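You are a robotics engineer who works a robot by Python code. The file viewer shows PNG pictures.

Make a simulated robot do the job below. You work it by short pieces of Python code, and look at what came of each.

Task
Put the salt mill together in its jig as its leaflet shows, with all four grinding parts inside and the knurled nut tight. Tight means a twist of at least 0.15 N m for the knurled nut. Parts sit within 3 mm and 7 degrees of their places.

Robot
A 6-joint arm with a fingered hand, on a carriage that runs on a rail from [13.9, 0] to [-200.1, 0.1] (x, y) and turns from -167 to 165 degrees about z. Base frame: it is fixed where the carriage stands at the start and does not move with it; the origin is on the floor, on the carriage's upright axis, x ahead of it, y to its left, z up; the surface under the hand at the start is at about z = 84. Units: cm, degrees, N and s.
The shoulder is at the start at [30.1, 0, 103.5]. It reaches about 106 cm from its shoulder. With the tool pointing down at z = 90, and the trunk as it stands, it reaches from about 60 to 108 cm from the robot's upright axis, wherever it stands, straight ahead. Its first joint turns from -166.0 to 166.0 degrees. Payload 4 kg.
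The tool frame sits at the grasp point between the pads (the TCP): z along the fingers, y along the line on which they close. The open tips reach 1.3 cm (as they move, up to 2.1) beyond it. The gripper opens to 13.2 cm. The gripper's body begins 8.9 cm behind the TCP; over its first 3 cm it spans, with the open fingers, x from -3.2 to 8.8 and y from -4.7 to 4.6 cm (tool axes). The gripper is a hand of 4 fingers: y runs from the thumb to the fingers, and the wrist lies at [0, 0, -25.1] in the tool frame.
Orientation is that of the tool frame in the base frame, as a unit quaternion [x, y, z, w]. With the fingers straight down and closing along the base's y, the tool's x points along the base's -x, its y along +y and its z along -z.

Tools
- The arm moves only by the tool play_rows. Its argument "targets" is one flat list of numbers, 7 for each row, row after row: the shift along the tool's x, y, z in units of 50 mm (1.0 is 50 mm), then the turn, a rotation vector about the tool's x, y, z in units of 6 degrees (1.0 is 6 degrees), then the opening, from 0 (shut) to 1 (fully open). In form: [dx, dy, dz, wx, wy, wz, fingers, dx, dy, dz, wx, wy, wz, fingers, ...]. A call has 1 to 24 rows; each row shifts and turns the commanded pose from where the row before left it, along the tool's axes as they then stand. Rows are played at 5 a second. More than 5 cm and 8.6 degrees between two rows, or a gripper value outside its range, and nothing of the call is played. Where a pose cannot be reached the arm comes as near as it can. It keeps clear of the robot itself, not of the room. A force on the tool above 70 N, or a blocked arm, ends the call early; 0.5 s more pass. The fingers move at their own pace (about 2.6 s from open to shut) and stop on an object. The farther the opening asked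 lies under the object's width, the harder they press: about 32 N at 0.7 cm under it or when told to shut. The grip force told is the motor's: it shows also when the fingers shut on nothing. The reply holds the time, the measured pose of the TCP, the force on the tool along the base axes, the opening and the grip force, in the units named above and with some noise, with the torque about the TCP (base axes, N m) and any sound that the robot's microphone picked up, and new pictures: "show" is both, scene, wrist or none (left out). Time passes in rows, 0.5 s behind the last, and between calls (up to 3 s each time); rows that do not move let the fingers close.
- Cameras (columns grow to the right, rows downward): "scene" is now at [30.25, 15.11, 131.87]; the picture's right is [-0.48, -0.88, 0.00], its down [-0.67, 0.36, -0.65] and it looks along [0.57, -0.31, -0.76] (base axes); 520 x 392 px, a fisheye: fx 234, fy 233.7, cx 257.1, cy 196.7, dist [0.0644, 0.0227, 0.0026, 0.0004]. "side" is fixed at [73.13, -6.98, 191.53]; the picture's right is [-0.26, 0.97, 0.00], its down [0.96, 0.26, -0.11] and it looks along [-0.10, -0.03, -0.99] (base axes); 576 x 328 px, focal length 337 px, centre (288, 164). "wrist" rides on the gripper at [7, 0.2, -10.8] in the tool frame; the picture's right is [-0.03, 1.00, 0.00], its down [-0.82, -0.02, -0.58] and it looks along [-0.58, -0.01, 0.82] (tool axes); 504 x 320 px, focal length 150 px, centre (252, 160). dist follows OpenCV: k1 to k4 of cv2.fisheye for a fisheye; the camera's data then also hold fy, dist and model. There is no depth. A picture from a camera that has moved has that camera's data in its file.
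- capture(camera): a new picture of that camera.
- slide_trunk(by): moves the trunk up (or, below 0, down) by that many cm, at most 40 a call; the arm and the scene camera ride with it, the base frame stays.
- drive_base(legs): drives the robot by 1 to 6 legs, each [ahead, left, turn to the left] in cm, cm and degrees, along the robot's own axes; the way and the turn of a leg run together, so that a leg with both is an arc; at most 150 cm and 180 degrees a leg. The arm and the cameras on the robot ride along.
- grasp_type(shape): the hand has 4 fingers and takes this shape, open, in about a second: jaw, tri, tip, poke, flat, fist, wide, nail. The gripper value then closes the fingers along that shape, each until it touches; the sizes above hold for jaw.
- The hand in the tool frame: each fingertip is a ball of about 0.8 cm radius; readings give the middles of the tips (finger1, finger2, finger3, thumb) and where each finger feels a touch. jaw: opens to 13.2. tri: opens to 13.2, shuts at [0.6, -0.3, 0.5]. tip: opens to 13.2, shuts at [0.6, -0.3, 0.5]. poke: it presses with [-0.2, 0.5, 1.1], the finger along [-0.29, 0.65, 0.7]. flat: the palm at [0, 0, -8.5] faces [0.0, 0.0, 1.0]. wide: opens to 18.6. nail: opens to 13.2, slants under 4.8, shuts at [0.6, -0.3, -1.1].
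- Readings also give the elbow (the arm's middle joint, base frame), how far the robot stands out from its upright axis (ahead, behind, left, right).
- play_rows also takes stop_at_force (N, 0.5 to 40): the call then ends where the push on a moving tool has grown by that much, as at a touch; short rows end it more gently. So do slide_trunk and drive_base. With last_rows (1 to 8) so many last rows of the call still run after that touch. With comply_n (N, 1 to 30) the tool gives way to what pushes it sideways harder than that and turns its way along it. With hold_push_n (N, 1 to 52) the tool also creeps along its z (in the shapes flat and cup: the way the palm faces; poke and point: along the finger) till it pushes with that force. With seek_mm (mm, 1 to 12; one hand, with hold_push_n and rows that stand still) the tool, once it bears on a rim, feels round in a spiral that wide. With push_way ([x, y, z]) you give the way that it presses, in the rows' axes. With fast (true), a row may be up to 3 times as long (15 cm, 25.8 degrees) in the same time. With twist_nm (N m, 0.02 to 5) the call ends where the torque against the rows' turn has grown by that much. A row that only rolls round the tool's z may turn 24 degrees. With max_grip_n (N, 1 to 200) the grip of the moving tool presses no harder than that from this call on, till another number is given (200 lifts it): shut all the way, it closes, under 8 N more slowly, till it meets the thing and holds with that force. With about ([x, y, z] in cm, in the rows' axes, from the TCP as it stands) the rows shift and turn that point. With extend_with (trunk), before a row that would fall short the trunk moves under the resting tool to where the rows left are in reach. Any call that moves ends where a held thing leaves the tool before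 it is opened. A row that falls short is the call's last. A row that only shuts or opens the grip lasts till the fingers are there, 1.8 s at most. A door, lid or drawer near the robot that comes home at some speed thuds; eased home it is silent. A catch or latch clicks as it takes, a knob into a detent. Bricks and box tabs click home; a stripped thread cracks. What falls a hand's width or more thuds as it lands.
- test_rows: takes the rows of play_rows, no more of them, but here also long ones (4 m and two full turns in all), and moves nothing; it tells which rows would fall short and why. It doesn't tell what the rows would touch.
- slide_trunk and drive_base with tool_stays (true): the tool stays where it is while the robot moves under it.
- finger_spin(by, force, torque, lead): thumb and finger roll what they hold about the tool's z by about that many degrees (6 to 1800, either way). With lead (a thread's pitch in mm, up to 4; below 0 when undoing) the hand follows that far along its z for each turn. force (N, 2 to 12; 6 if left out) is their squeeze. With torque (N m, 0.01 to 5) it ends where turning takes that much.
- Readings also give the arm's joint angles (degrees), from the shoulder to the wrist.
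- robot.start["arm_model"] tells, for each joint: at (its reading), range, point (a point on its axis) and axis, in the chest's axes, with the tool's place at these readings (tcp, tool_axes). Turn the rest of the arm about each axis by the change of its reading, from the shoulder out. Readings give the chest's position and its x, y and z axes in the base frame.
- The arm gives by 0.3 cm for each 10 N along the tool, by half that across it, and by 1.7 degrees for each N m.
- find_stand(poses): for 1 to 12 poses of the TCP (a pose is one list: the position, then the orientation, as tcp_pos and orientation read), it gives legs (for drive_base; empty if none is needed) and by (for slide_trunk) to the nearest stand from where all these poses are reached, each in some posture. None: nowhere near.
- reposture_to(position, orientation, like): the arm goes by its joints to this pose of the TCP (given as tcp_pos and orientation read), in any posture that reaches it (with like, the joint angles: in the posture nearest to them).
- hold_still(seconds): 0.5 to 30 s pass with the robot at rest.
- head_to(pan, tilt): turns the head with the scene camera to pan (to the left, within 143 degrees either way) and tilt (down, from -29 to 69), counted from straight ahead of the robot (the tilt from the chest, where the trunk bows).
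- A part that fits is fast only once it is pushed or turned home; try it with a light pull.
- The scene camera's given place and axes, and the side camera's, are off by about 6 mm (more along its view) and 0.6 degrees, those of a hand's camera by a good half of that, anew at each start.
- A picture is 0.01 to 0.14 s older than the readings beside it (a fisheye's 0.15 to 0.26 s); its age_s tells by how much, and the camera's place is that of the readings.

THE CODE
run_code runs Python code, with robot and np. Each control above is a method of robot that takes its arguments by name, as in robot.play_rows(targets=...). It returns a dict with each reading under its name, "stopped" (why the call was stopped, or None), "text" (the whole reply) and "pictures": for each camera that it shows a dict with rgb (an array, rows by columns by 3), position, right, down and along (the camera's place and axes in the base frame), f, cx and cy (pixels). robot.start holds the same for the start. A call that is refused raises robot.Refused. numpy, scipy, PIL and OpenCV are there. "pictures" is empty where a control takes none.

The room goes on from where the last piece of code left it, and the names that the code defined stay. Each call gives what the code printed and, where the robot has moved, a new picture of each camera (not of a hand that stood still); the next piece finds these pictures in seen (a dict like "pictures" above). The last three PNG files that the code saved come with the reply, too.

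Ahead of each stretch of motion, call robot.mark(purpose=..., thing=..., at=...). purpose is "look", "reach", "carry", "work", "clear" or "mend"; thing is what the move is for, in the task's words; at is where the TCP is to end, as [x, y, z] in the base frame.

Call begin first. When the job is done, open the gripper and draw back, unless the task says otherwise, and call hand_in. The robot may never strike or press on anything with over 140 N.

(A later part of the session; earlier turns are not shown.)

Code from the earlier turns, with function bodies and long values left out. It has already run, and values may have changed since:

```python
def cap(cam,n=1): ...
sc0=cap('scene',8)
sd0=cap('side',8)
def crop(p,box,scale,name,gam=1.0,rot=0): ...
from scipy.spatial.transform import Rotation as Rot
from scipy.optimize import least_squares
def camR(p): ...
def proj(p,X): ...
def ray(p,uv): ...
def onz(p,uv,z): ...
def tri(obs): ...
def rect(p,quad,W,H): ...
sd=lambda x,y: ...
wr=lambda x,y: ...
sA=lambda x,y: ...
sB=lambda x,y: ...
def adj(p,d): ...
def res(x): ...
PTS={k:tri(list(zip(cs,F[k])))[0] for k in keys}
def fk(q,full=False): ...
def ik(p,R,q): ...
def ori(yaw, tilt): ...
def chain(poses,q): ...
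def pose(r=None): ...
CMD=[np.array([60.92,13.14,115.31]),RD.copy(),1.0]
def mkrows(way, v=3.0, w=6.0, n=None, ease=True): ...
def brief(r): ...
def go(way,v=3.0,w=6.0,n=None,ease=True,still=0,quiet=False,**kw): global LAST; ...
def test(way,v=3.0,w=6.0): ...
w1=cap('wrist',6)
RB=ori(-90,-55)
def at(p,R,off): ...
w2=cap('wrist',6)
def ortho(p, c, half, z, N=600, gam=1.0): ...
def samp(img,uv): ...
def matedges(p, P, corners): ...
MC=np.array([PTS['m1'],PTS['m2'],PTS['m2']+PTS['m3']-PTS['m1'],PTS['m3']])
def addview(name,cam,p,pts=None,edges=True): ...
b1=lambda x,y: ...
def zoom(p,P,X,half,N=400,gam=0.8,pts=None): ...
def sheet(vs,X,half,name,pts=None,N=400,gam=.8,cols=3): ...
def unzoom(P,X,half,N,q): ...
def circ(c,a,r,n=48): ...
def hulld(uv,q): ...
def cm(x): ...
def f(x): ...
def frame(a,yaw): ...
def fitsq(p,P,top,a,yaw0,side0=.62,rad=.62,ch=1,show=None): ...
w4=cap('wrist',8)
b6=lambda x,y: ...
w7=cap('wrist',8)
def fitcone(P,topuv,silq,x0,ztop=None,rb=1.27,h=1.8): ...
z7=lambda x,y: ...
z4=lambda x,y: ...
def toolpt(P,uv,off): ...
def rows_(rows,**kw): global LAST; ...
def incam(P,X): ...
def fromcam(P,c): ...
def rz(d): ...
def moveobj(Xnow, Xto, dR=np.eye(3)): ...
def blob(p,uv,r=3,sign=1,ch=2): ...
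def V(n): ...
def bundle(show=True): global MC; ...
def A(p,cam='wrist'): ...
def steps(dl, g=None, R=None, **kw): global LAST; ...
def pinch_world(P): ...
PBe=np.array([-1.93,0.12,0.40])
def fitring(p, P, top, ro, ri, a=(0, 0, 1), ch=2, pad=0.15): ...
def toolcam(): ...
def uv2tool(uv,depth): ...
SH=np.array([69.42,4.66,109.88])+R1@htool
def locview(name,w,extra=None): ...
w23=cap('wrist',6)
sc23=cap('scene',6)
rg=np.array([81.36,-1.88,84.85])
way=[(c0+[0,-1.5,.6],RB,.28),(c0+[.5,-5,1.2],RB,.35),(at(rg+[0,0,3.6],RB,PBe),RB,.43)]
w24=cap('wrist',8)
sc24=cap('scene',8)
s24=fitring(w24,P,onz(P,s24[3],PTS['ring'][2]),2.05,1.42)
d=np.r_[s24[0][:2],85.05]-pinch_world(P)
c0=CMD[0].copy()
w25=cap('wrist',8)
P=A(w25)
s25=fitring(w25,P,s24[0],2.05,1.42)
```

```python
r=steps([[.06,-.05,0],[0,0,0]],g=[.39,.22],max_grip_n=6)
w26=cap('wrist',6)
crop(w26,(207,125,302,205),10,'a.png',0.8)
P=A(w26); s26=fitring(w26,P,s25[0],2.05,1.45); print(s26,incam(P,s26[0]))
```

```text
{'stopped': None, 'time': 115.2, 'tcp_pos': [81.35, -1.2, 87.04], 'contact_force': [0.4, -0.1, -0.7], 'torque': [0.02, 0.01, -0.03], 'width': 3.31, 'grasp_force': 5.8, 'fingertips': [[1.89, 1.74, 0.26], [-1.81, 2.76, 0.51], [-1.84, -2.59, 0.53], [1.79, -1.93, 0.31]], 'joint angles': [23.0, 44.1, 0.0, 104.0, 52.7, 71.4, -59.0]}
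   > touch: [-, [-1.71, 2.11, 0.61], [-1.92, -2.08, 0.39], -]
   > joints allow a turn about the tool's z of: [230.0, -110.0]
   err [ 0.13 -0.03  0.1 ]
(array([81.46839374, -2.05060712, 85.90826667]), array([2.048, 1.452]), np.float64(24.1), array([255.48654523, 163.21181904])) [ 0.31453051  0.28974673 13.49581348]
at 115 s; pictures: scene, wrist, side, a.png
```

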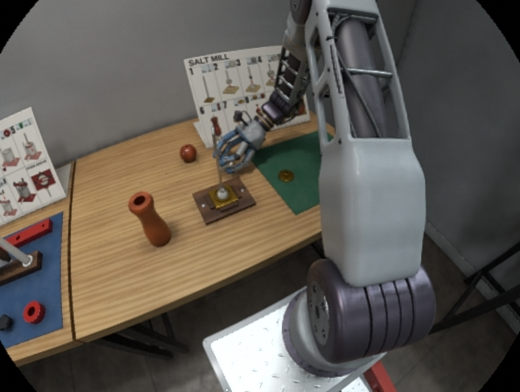

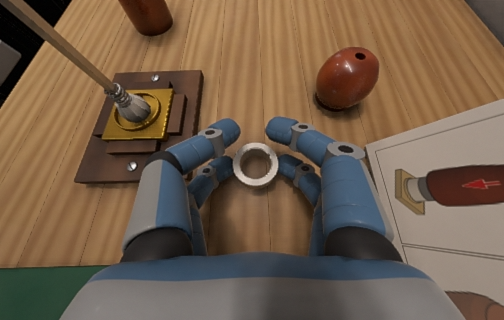

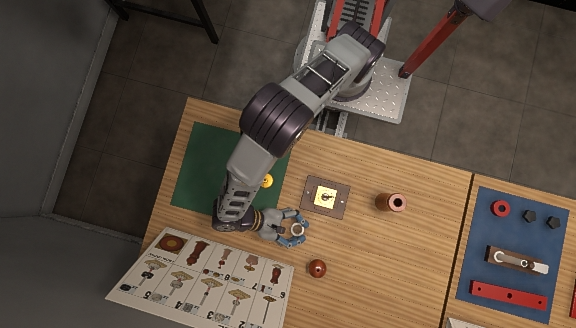

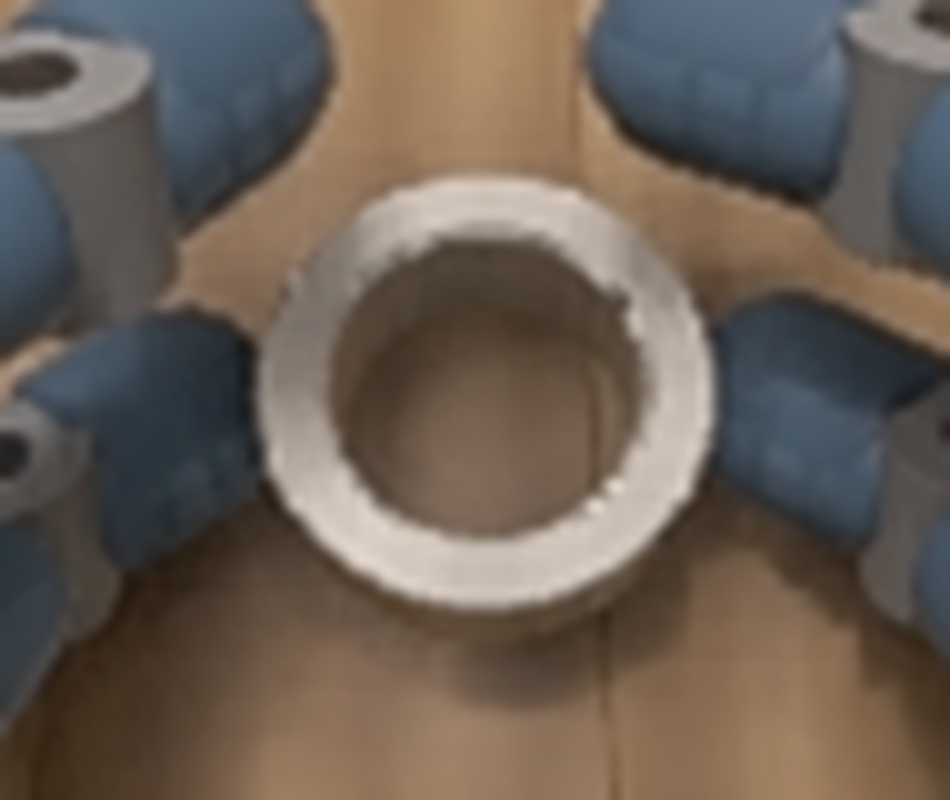

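```python
CMD[0]=CMD[0]+np.array([.1,-.05,.03])
rtool=uv2tool(s26[3],13.5)
robot.mark(purpose='carry',thing='grinding ring',at=at([SH[0],SH[1],88.2],RB,rtool).round(1).tolist())
c0=CMD[0].copy()
tgt=np.array([SH[0],SH[1],106.65+2.1+.6])
way=[(c0+[0,0,2.],RB,.22),(at([76,-1.8,104],RB,rtool),RB,.22),(at([71.5,0.3,110.3],RB,rtool),RB,.22),(at(tgt,RB,rtool),RB,.22)]
r=go(way,v=2.4,still=2)
w27=cap('wrist',8)
crop(w27,(207,135,302,225),10,'a.png',0.8)
P=locview('w27',w27); s27=fitring(w27,P,fromcam(P,incam(A(w26),s26[0])),2.05,1.45); print(s27,PTS['tip'])
```

```text
{'stopped': None, 'time': 118.7, 'tcp_pos': [69.4, 4.72, 110.24], 'contact_force': [-0.3, 0.0, -1.0], 'torque': [0.01, -0.01, 0.01], 'width': 3.26, 'grasp_force': 5.7, 'fingertips': [[1.89, 1.74, 0.26], [-1.81, 2.76, 0.51], [-1.84, -2.59, 0.53], [1.79, -1.93, 0.31]], 'joint angles': [22.0, 8.8, 0.0, 119.5, 49.9, 83.4, -42.8]}
   > mean force: [0.2, 0.4, -0.61]
   > touch: [-, [-1.76, 2.17, 0.53], [-1.9, -2.03, 0.4], -]
   > joints allow a turn about the tool's z of: [210.0, -130.0]
   err [-0.01  0.05 -0.14] [ 0.02  0.15 -0.11]
w27 0
s1 [ 0.71 -0.13]
body [ 0.81 -0.03]
far [ 0.31 -0.08]
[-0.08  0.   -0.01  0.03  0.08 -0.03]
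(array([ 69.55711607,   3.90545855, 109.22021545]), array([2.044, 1.449]), np.float64(26.3), array([255.43178848, 163.23556634])) [ 69.52373717   3.88486485 106.68161085]
at 119 s; pictures: scene, wrist, side, a.png
```

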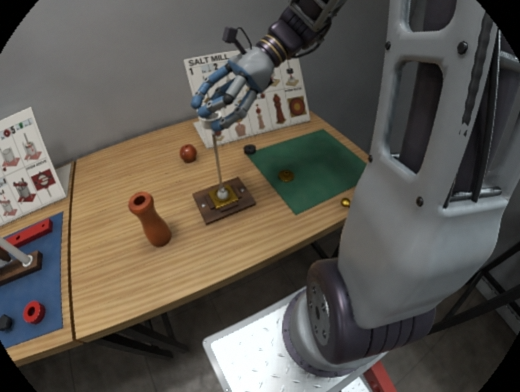

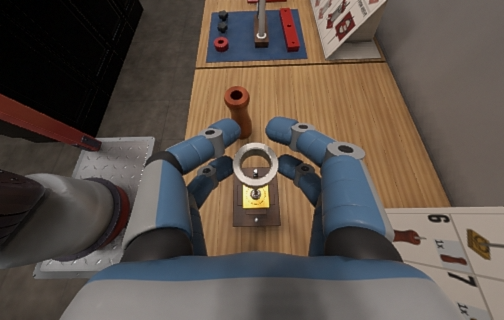

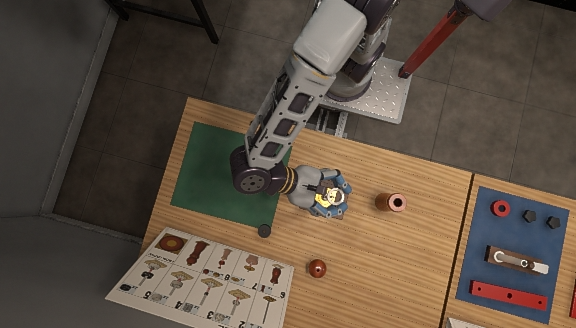

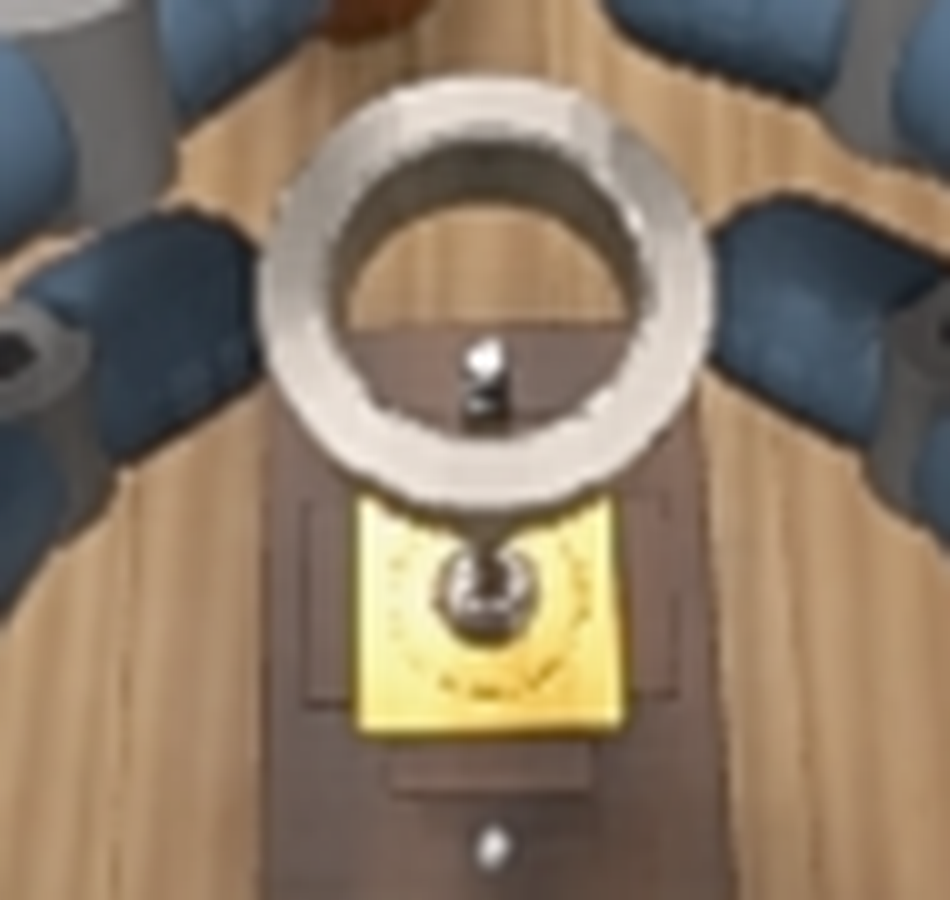

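```python
r=go([(CMD[0]+[-.02,-.02,-19.3],RB,.22)],v=1.6,still=1)
w28=cap('wrist',8)
crop(w28,(212,130,302,215),11,'a.png',0.9)
```

```text
{'stopped': None, 'time': 122.2, 'tcp_pos': [69.41, 4.72, 90.9], 'contact_force': [0.3, -0.5, -1.6], 'torque': [0.0, 0.0, -0.03], 'width': 3.26, 'grasp_force': 5.6, 'fingertips': [[1.89, 1.74, 0.26], [-1.85, 2.55, 0.59], [-1.84, -2.59, 0.53], [1.79, -1.93, 0.31]], 'joint angles': [22.0, 29.3, 0.0, 128.1, 56.5, 65.8, -66.8]}
   > touch: [-, [-1.8, 2.07, 0.6], [-1.92, -1.98, 0.38], -]
   > joints allow a turn about the tool's z of: [240.0, -100.0]
   err [ 0.02  0.07 -0.18] [ 0.02  0.15 -0.11]
at 122 s; pictures: scene, wrist, side, a.png
```

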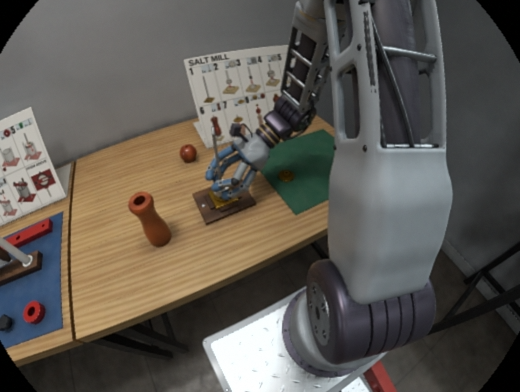

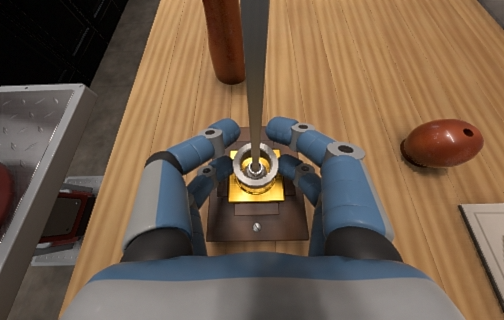

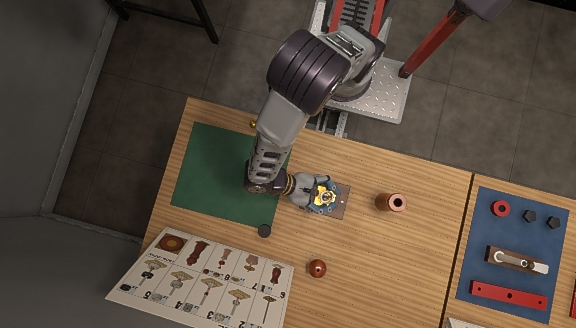

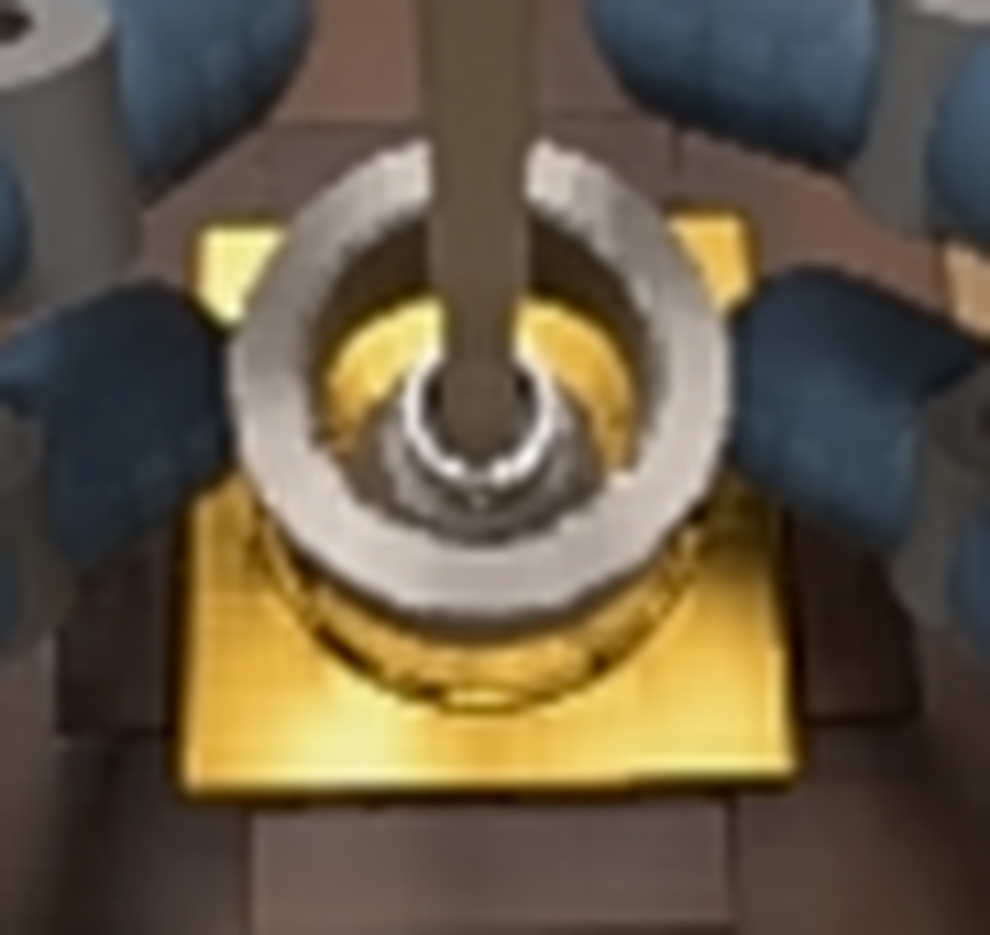

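```python
P=A(w28); z28=lambda x,y:(212+x/11,130+y/11)
T=fromcam(P,incam(A(w26),s26[0])); 
for z in (86.0,86.15,86.3):
    C4=np.array([onz(P,z28(*q),z) for q in [(186,792),(797,776),(744,216),(199,229)]]); print(z,C4.mean(0).round(2),np.linalg.norm(C4-np.roll(C4,1,0),axis=1).round(2),T.round(2))
print(onz(P,z28(481,412),89.15))
d=(np.array([onz(P,z28(*q),86.15) for q in [(186,792),(797,776),(744,216),(199,229)]]).mean(0)-T)*[1,1,0]; print(d)
assert np.abs(d).max()<.15
r=steps([d*.8+[0,0,-.3]]+[[0,0,-.4]]*2+[[0,0,-.2]]*6,stop_at_force=2.0)
w29=cap('wrist',8); sc29=cap('scene',6)
crop(w29,(212,130,302,215),11,'a.png',0.9)
```

```text
86.0 [69.51  3.9  86.  ] [6.05 6.03 6.   6.05] [69.5   3.92 89.99]
86.15 [69.51  3.87 86.15] [5.99 5.97 5.95 5.99] [69.5   3.92 89.99]
86.3 [69.51  3.83 86.3 ] [5.94 5.92 5.89 5.94] [69.5   3.92 89.99]
[69.5122118  3.7680627 89.15     ]
[ 0.00992088 -0.05052835 -0.        ]
{'stopped': "stopped in row 9: the force on the tool changed by as much as was asked; the commanded pose now lies on the row's line, as far along as the tool got", 'time': 124.6, 'tcp_pos': [69.42, 4.55, 89.12], 'contact_force': [0.6, 0.8, 1.1], 'torque': [0.04, -0.03, -0.01], 'width': 3.26, 'grasp_force': 6.2, 'fingertips': [[1.89, 1.74, 0.26], [-1.85, 2.72, 0.52], [-1.78, -2.49, 0.47], [1.79, -1.93, 0.31]], 'joint angles': [22.2, 31.8, 0.0, 128.1, 57.4, 64.4, -69.3]}
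   > touch: [-, [-1.8, 2.1, 0.61], [-1.96, -1.91, 0.43], -]
   > joints allow a turn about the tool's z of: [240.0, -100.0]
   > stopped in row 9: the force on the tool changed by as much as was asked; the commanded pose now lies on the row's line, as far along as the tool got
   err [ 0.02 -0.06  0.34]
at 125 s; pictures: scene, wrist, side, a.png
```

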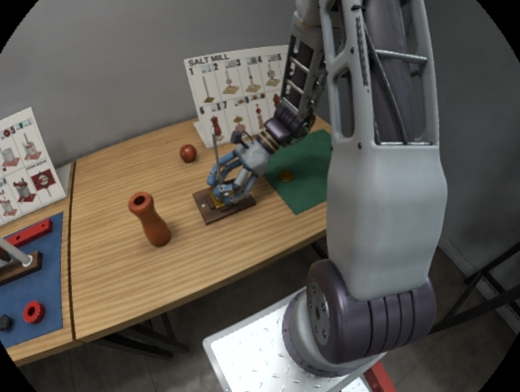

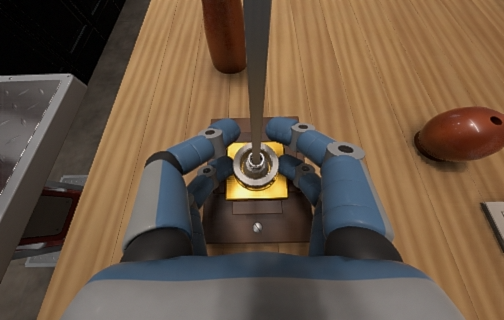

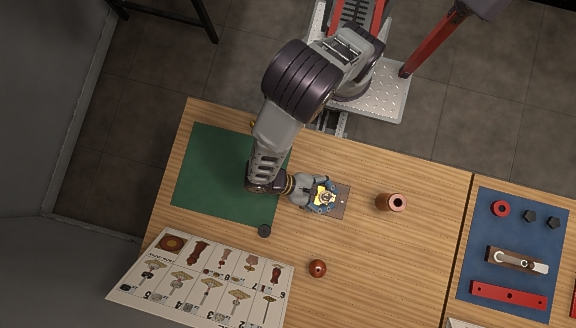

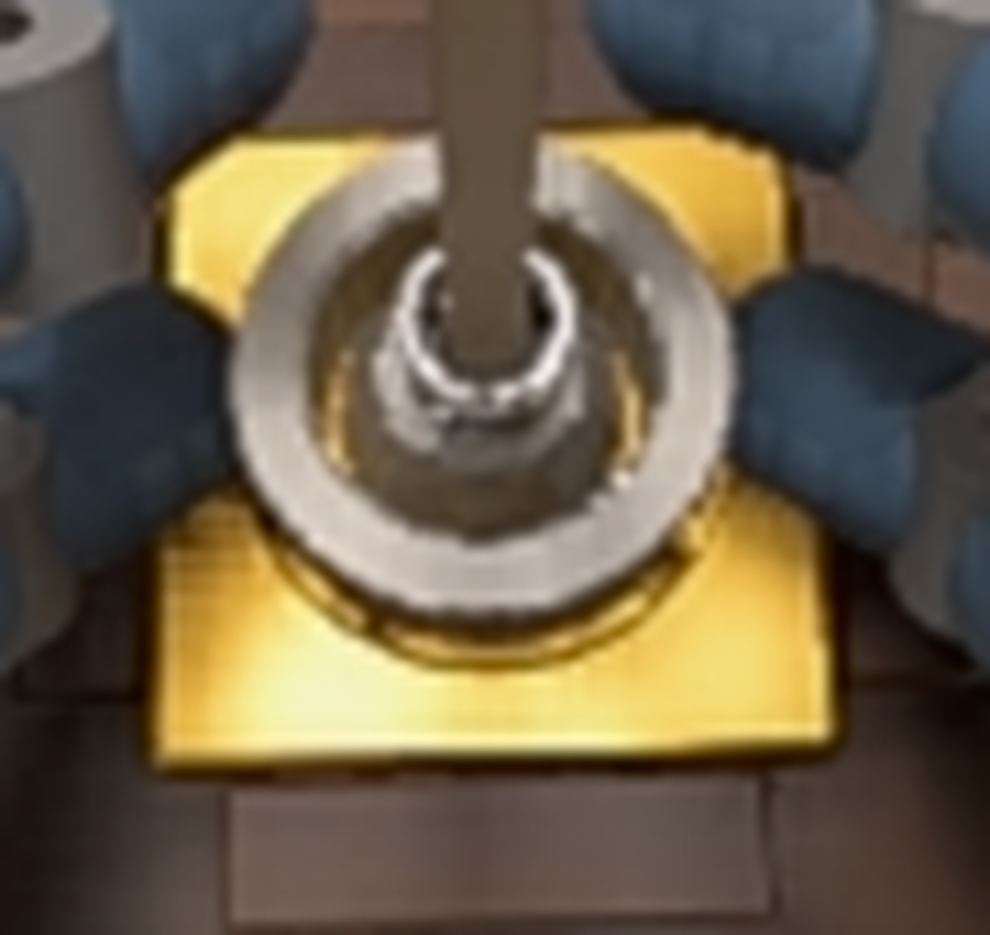

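```python
X1,e=tri([(A(sd0,'side'),sd(417,564)),(A(w1),b1(905,611)),(A(sc0,'scene'),sA(944,303))]); print(X1,e)
vs=[(w1,'wrist'),(w2,'wrist'),(w4,'wrist'),(w7,'wrist'),(sc0,'scene'),(sd0,'side')]
sheet(vs,X1-[0,0,.6],3.6,'a.png',N=440,gam=.55)
```

```text
[ 84.5635394  -11.64918687  85.49023856] [array([ 0.2, -0. ]), array([-0.1,  0.3]), array([0.1, 0.2])]
at 125 s; pictures: a.png
```

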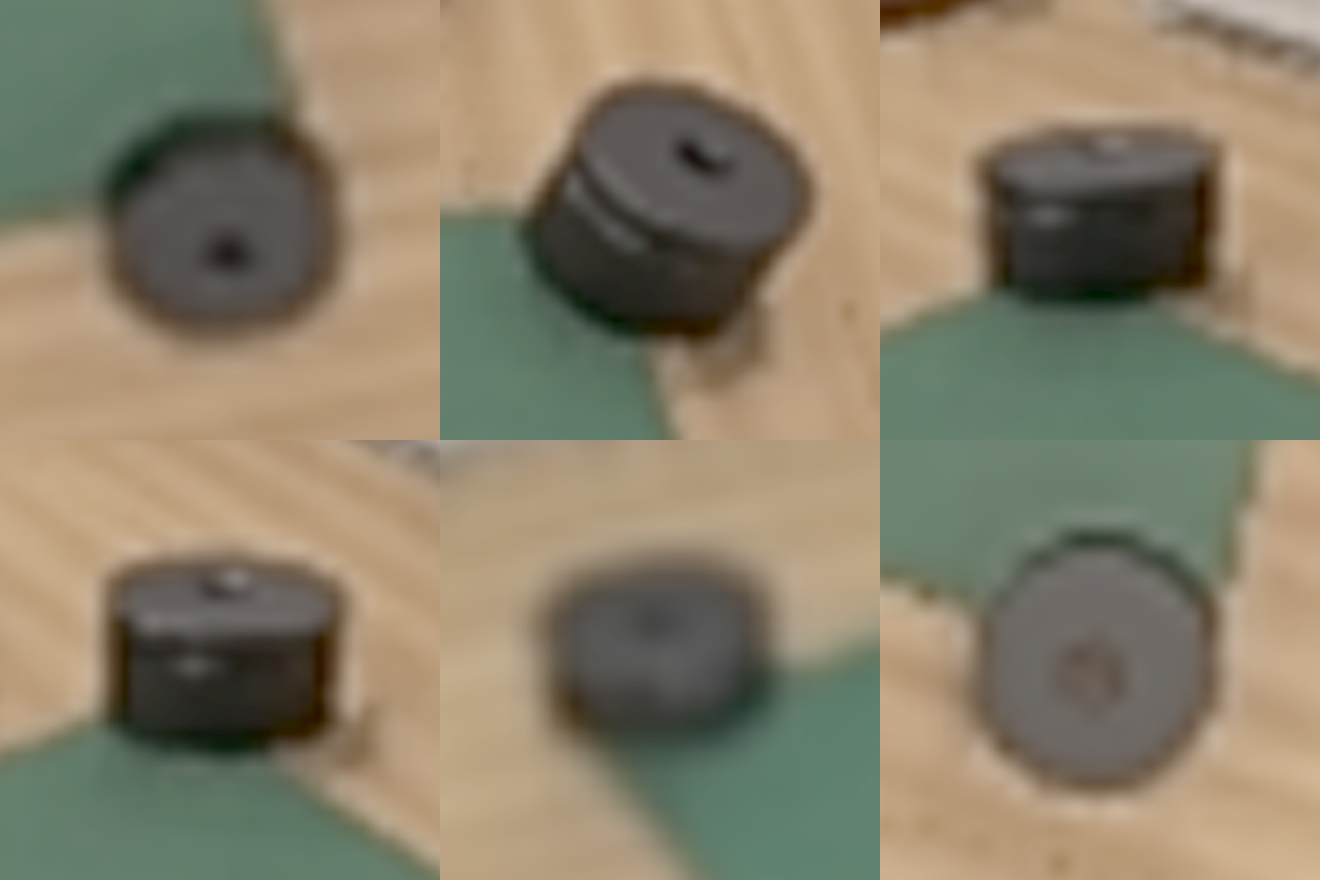

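```python
sil=[[(103,200),(125,150),(175,120),(240,113),(300,130),(335,185),(338,250),(305,305),(230,335),(155,318),(112,270)],
[(525,235),(545,185),(580,120),(625,85),(680,82),(760,118),(812,185),(790,245),(745,310),(700,338),(630,335),(560,295)],
[(978,170),(1020,140),(1120,125),(1200,133),(1222,165),(1215,230),(1205,285),(1100,303),(1010,290),(988,240)],
[(103,600),(140,567),(220,555),(310,570),(348,605),(340,670),(325,730),(220,750),(130,738),(108,680)],
[(545,630),(580,572),(660,552),(740,565),(770,620),(768,700),(720,737),(640,747),(570,722)],
[(978,670),(1005,590),(1050,543),(1110,530),(1185,565),(1220,660),(1190,750),(1100,792),(1015,755)]]
hole=[(227,252),(705,155),(1105,145),(228,583),(656,622),(1093,673)]
XX=X1-[0,0,.6]; Ps=[A(p,c) for p,c in vs]
SQ=[unzoom(P,XX,3.6,440,s) for P,s in zip(Ps,sil)]; HQ=[unzoom(P,XX,3.6,440,h) for P,h in zip(Ps,hole)]
o=least_squares(f,np.r_[X1,0.1,0,2,2,1.6,np.zeros(12)]); x=o.x
print(x[:8].round(2),np.sqrt(np.diag(np.linalg.inv(o.jac.T@o.jac)))[:8].round(2),np.sqrt((o.fun**2).mean()))
M,a=cm(x); print('tilt',np.degrees(np.arctan(x[3:5])),'base',x[:3]-a*x[7],'zmin',M[:,2].min(),MC)
sheet(vs,XX,3.6,'a.png',pts=M,N=440,gam=.55)
HOLD=x[:8].copy()
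```

```text
[ 8.472e+01 -1.164e+01  8.578e+01  1.600e-01  3.000e-02  1.920e+00
  1.870e+00  1.580e+00] [0.04 0.05 0.03 0.02 0.02 0.03 0.03 0.04] 0.6210046650974484
tilt [9.36574441 1.98819743] base [ 84.4632891  -11.69676592  84.216328  ] zmin 83.90614536486068 [[ 56.71107764 -43.37320519  84.0989086 ]
 [ 56.37001214 -10.22585885  84.0989086 ]
 [ 84.38014724  -9.88350872  84.0989086 ]
 [ 84.75100055 -42.98181211  84.0989086 ]]
at 125 s; pictures: a.png
```

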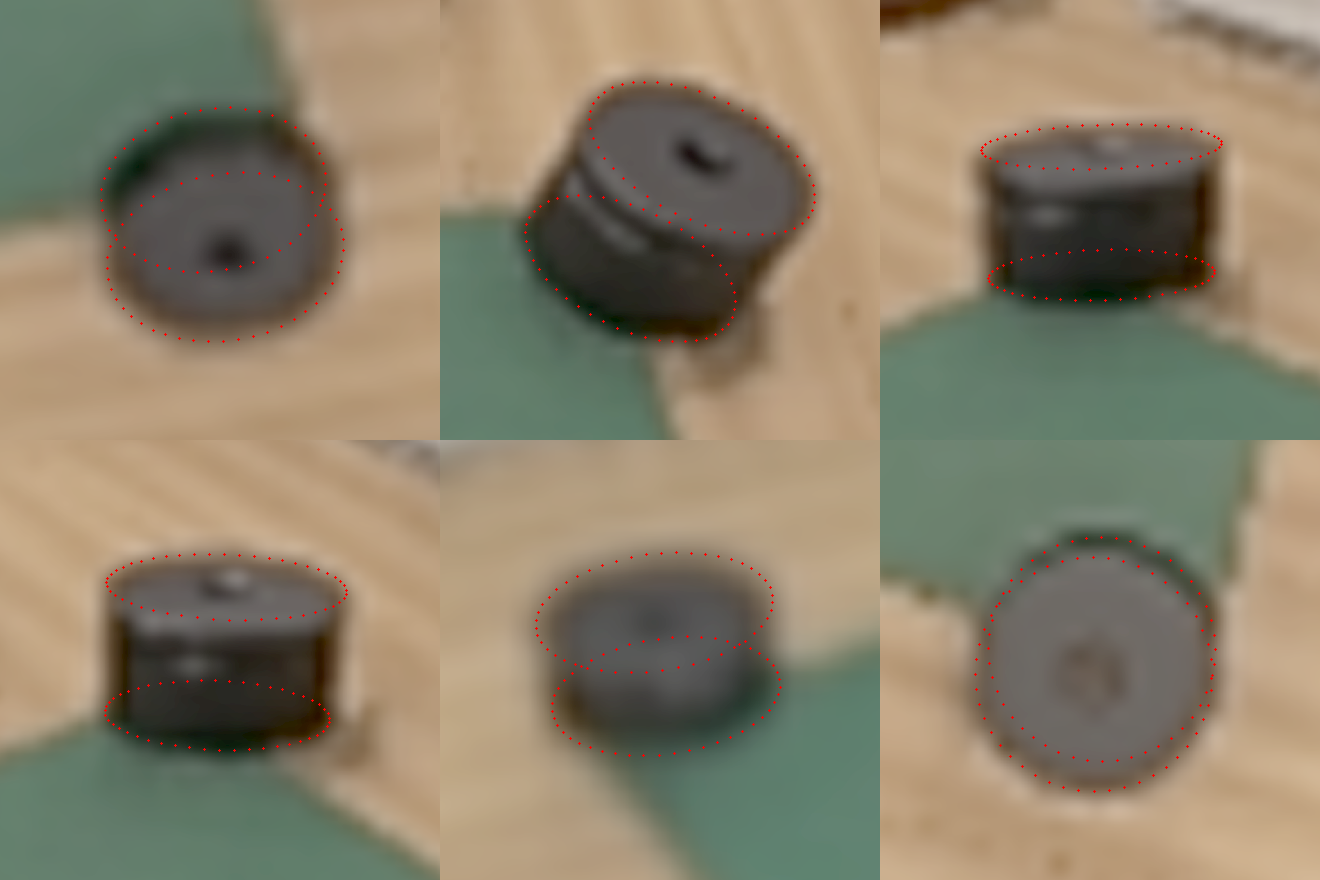

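```python
robot.mark(purpose='clear',thing='grinding ring',at=(CMD[0]+[0,-6,2.5]).round(1).tolist())
r=rows_([[0,0,0,0,0,0,.40]])
c0=CMD[0].copy()
ah=np.array([.155,.02,1]); ah/=np.linalg.norm(ah)
RH=frame(ah,-22)@RB
hb=np.array([84.46,-11.69,84.15])
robot.mark(purpose='reach',thing='black holder',at=at(hb+ah*1.0,RH,PBe).round(1).tolist())
way=[(c0+[0,-.4,1.5],RB,.40),(c0+[.6,-6,2.6],RB,.39),(at(hb+ah*4.3,RH,PBe),RH,.37)]
test(way,v=2.2)
r=go(way,v=2.2,still=2)
w30=cap('wrist',8); sc30=cap('scene',8)
crop(w30,(207,130,302,210),10,'a.png',0.6)
crop(sc30,(190,150,260,220),12,'b.png',0.8)
```

```text
{'stopped': None, 'time': 125.5, 'tcp_pos': [69.4, 4.54, 89.11], 'contact_force': [0.0, 0.1, -0.7], 'torque': [0.01, -0.01, 0.0], 'width': 5.26, 'grasp_force': 0.1, 'fingertips': [[1.83, 3.42, 0.48], [-1.77, 3.4, 0.49], [-1.84, -3.44, 0.53], [1.78, -3.37, 0.47]], 'joint angles': [22.2, 31.8, 0.0, 128.1, 57.3, 64.4, -69.2]}
   > mean force: [0.55, 0.19, 0.55]
   > joints allow a turn about the tool's z of: [240.0, -100.0]
14 every row is in reach
fingertips at the last pose, as now bent (base frame): [[89.4, -10.7, 90.7], [88.1, -12.7, 87.9], [81.8, -10.1, 88.9], [83.1, -8.1, 91.6]]
{'stopped': None, 'time': 128.8, 'tcp_pos': [85.56, -10.74, 90.06], 'contact_force': [-1.1, 0.0, 0.1], 'torque': [0.0, -0.02, -0.01], 'width': 4.91, 'grasp_force': 0.1, 'fingertips': [[1.84, 3.28, 0.51], [-1.76, 3.31, 0.49], [-1.86, -3.17, 0.51], [1.78, -3.17, 0.47]], 'joint angles': [30.5, 41.7, 0.0, 99.1, 53.8, 68.5, -38.8]}
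   > mean force: [0.17, -0.25, -0.25]
   > joints allow a turn about the tool's z of: [210.0, -130.0]
   err [-0.01  0.06 -0.08] [-0.19  0.09 -0.09]
at 129 s; pictures: scene, wrist, side, a.png, b.png
```

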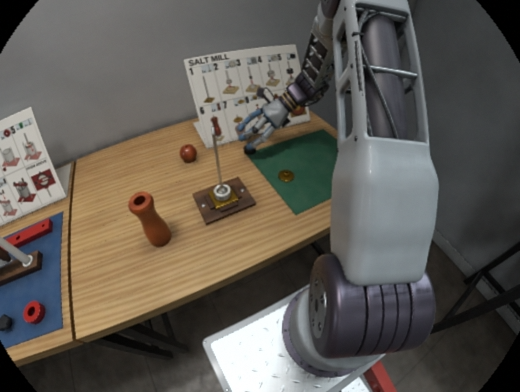

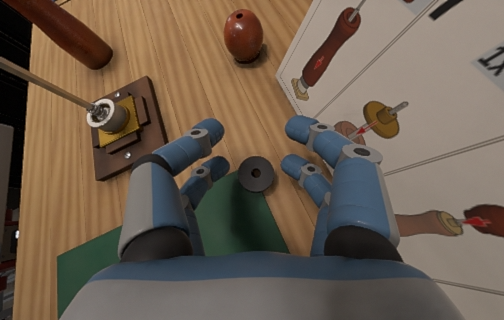

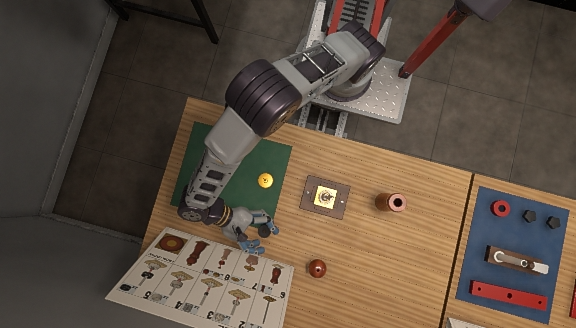

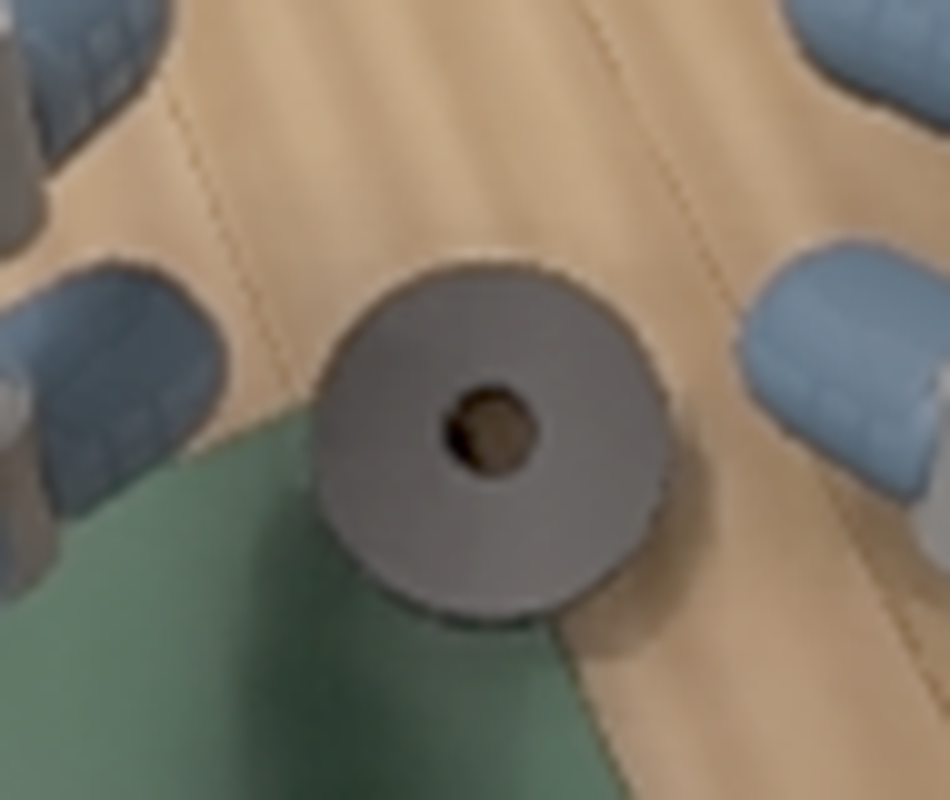

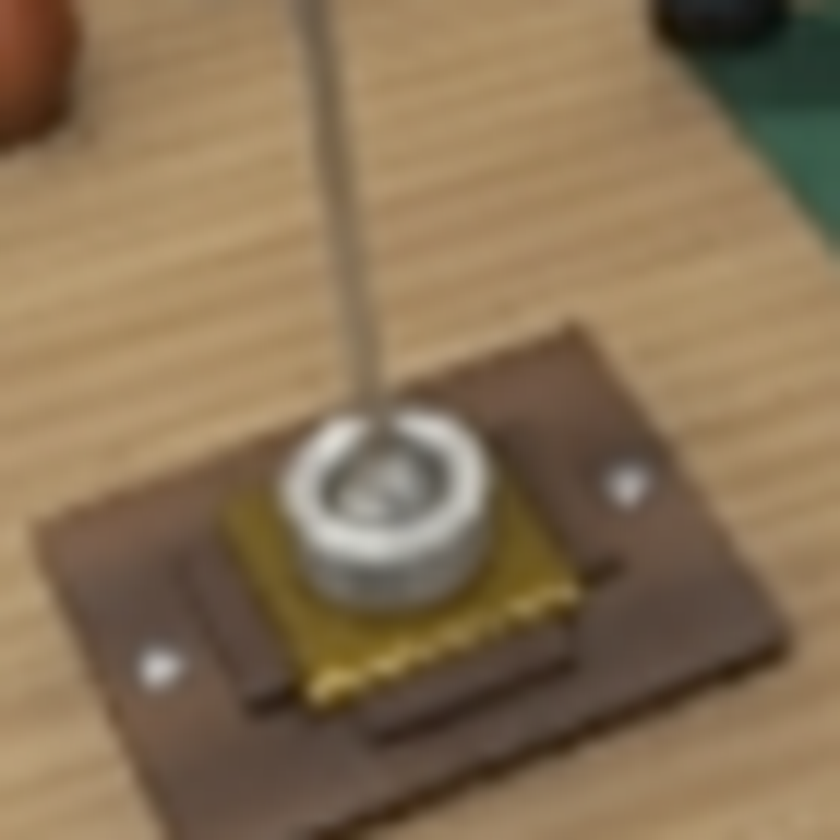

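```python
addview('w30','wrist',w30,{'s1':blob(w30,(127.5,154.5))}); bundle(False); P=A(w30); print(w30['dv'].round(2))
uvh=(207+491/10,130+430/10)
Xh,e=tri([(P,uvh)]+list(zip(Ps,HQ))); print(Xh,e)
Xh=onz(P,uvh,85.78); print(Xh,pinch_world(P))
d=Xh-ah*0.68-pinch_world(P); print(d)
c0=CMD[0].copy()
r=go([(c0+d+ah*1.5,RH,.365),(c0+d,RH,.365)],v=.55,stop_at_force=2.0)
w31=cap('wrist',8)
crop(w31,(207,125,302,205),10,'a.png',0.6)
```

```text
w30 29
[-0.03 -0.03 -0.01 -0.04  0.05  0.02]
[ 84.69970752 -11.64171735  85.74489428] [array([ 0.2, -0.3]), array([-0.1,  0.3]), array([-0.4,  0.3]), array([-0.3,  0.3]), array([-0.2,  0.4]), array([-0.1, -0.4]), array([0.1, 0. ])]
[ 84.6703283  -11.66763003  85.78      ] [ 84.97229442 -11.49323626  88.1964306 ]
[-0.40610203 -0.18783066 -3.08827519]
{'stopped': "stopped in row 8: the force on the tool changed by as much as was asked; the commanded pose now lies on the row's line, as far along as the tool got", 'time': 131.2, 'tcp_pos': [85.26, -11.11, 87.12], 'contact_force': [-0.1, 0.6, 1.0], 'torque': [-0.01, -0.03, -0.01], 'width': 4.91, 'grasp_force': 0.1, 'fingertips': [[1.84, 3.28, 0.51], [-1.76, 3.31, 0.49], [-1.86, -3.17, 0.51], [1.78, -3.17, 0.47]], 'joint angles': [30.9, 44.4, 0.0, 99.6, 54.7, 66.8, -41.9]}
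   > touch: [-, [-2.34, 3.16, 1.37], -, -]
   > joints allow a turn about the tool's z of: [210.0, -130.0]
   > stopped in row 8: the force on the tool changed by as much as was asked; the commanded pose now lies on the row's line, as far along as the tool got
   err [ 0.09 -0.12  0.06] [-0.13  0.   -0.13]
at 131 s; pictures: scene, wrist, side, a.png
```

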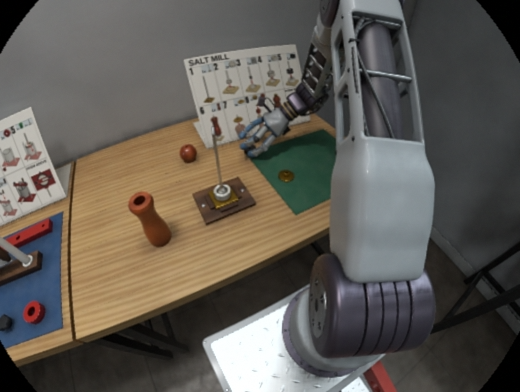

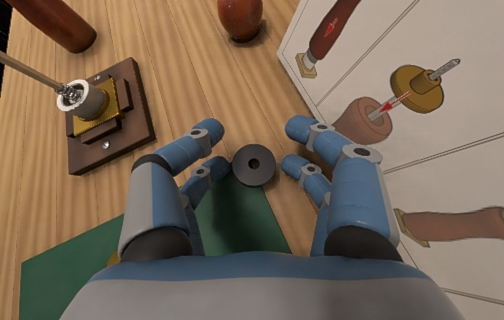

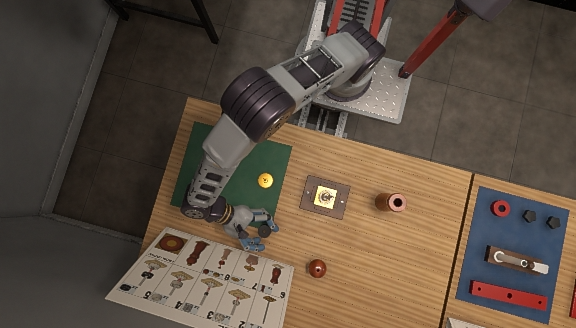

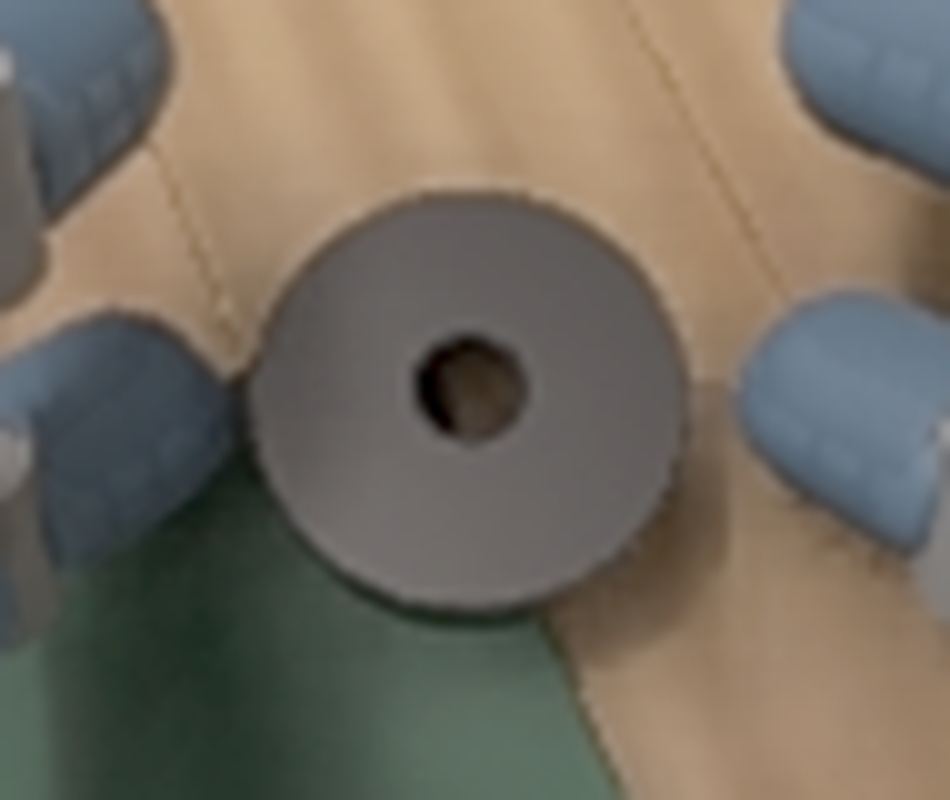

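```python
CMD[1]=RH
r=steps([RH@np.array([0,-.14,0]),[0,0,0]],g=[.345,.21],max_grip_n=6)
w32=cap('wrist',6)
crop(w32,(207,125,302,205),10,'a.png',0.6)
```

```text
{'stopped': None, 'time': 136.5, 'tcp_pos': [84.96, -10.87, 87.11], 'contact_force': [0.2, 0.0, 0.4], 'torque': [0.0, -0.04, -0.03], 'width': 3.43, 'grasp_force': 6.4, 'fingertips': [[1.76, 1.74, 0.29], [-1.81, 2.63, 0.55], [-1.83, -2.53, 0.47], [1.75, -2.11, 0.34]], 'joint angles': [30.9, 44.2, 0.0, 99.9, 54.7, 66.7, -42.0]}
   > touch: [-, [-1.84, 2.03, 0.46], [-1.9, -1.97, 0.49], -]
   > joints allow a turn about the tool's z of: [210.0, -130.0]
   err [-0.17  0.19 -0.03]
at 137 s; pictures: scene, wrist, side, a.png
```

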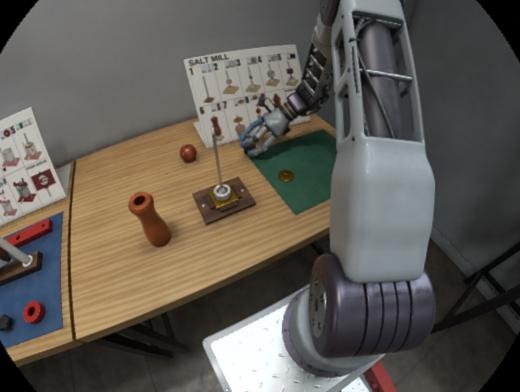

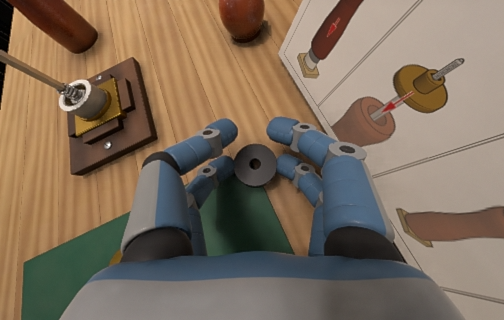

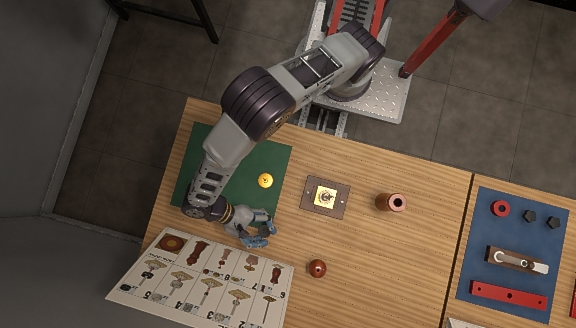

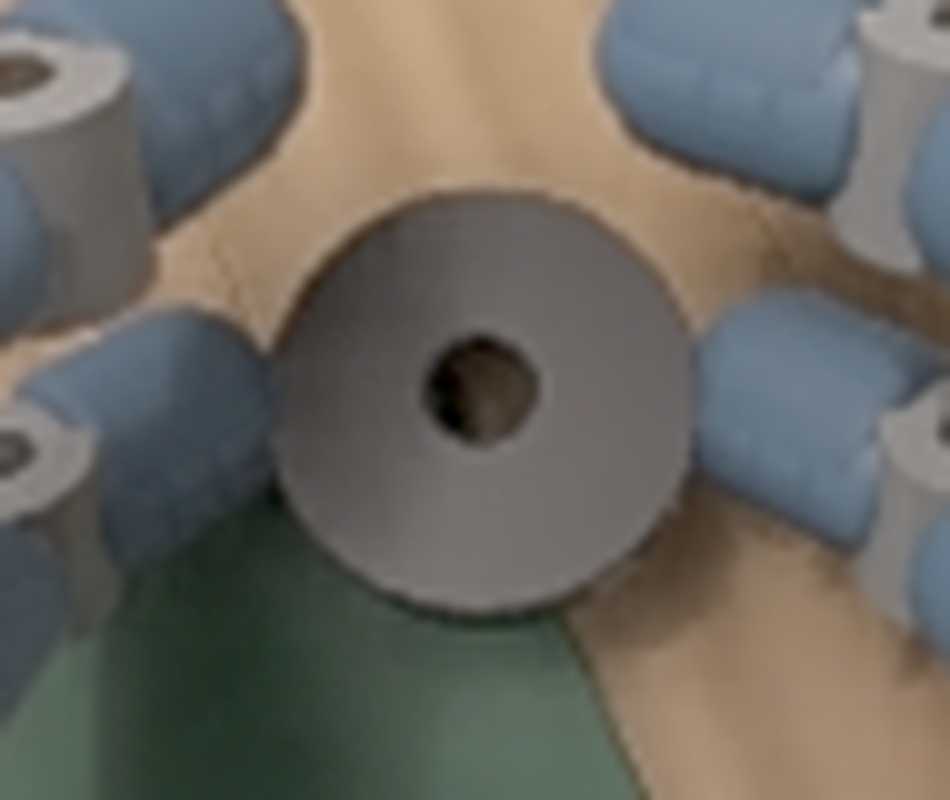

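```python
CMD[0]=CMD[0]+np.array([-.13,.15,-.03])
uvh=(207+481/10,125+388/10); print(incam(A(w31),onz(A(w31),(254.1,163.7),85.76)))
ktool=uv2tool(uvh,13.68)
robot.mark(purpose='carry',thing='black holder',at=at([SH[0],SH[1],89.7],RB,ktool).round(1).tolist())
c0=CMD[0].copy()
tgt=np.array([SH[0],SH[1],106.65+1.65+.5])
Rm=RH@Rot.from_rotvec(Rot.from_matrix(RH.T@RB).as_rotvec()*.65).as_matrix()
way=[(c0+[0,0,1.8],RH,.21),(at([77,-6,104],Rm,ktool),Rm,.21),(at([71,0.3,110],RB,ktool),RB,.21),(at(tgt,RB,ktool),RB,.21)]
r=go(way,v=2.4,still=2)
w33=cap('wrist',8); sc33=cap('scene',8)
crop(w33,(207,135,302,225),10,'a.png',0.7)
crop(sc33,(190,90,250,150),16,'b.png',0.7)
P=locview('w33',w33); print(PTS['tip'])
```

```text
[ 0.19301028  0.34006574 13.74968487]
{'stopped': None, 'time': 141.1, 'tcp_pos': [69.51, 4.71, 109.91], 'contact_force': [-0.1, 0.7, -0.6], 'torque': [0.0, -0.01, -0.01], 'width': 3.45, 'grasp_force': 6.0, 'fingertips': [[1.76, 1.74, 0.29], [-1.81, 2.63, 0.55], [-1.83, -2.53, 0.47], [1.75, -2.11, 0.34]], 'joint angles': [21.9, 9.2, 0.0, 119.5, 50.0, 83.2, -43.0]}
   > mean force: [0.22, 0.15, -0.16]
   > touch: [-, [-1.82, 2.01, 0.48], [-1.89, -2.01, 0.68], -]
   > joints allow a turn about the tool's z of: [210.0, -130.0]
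   err [ 0.03  0.03 -0.08] [ 0.2   0.11 -0.03]
w33 0
s1 [ 0.31 -0.27]
body [ 0.34 -0.27]
far [ 0.16 -0.28]
[-0.03  0.02  0.    0.05  0.04 -0.01]
[ 69.51152925   3.86099065 106.70747045]
at 143 s; pictures: scene, wrist, side, a.png, b.png
```

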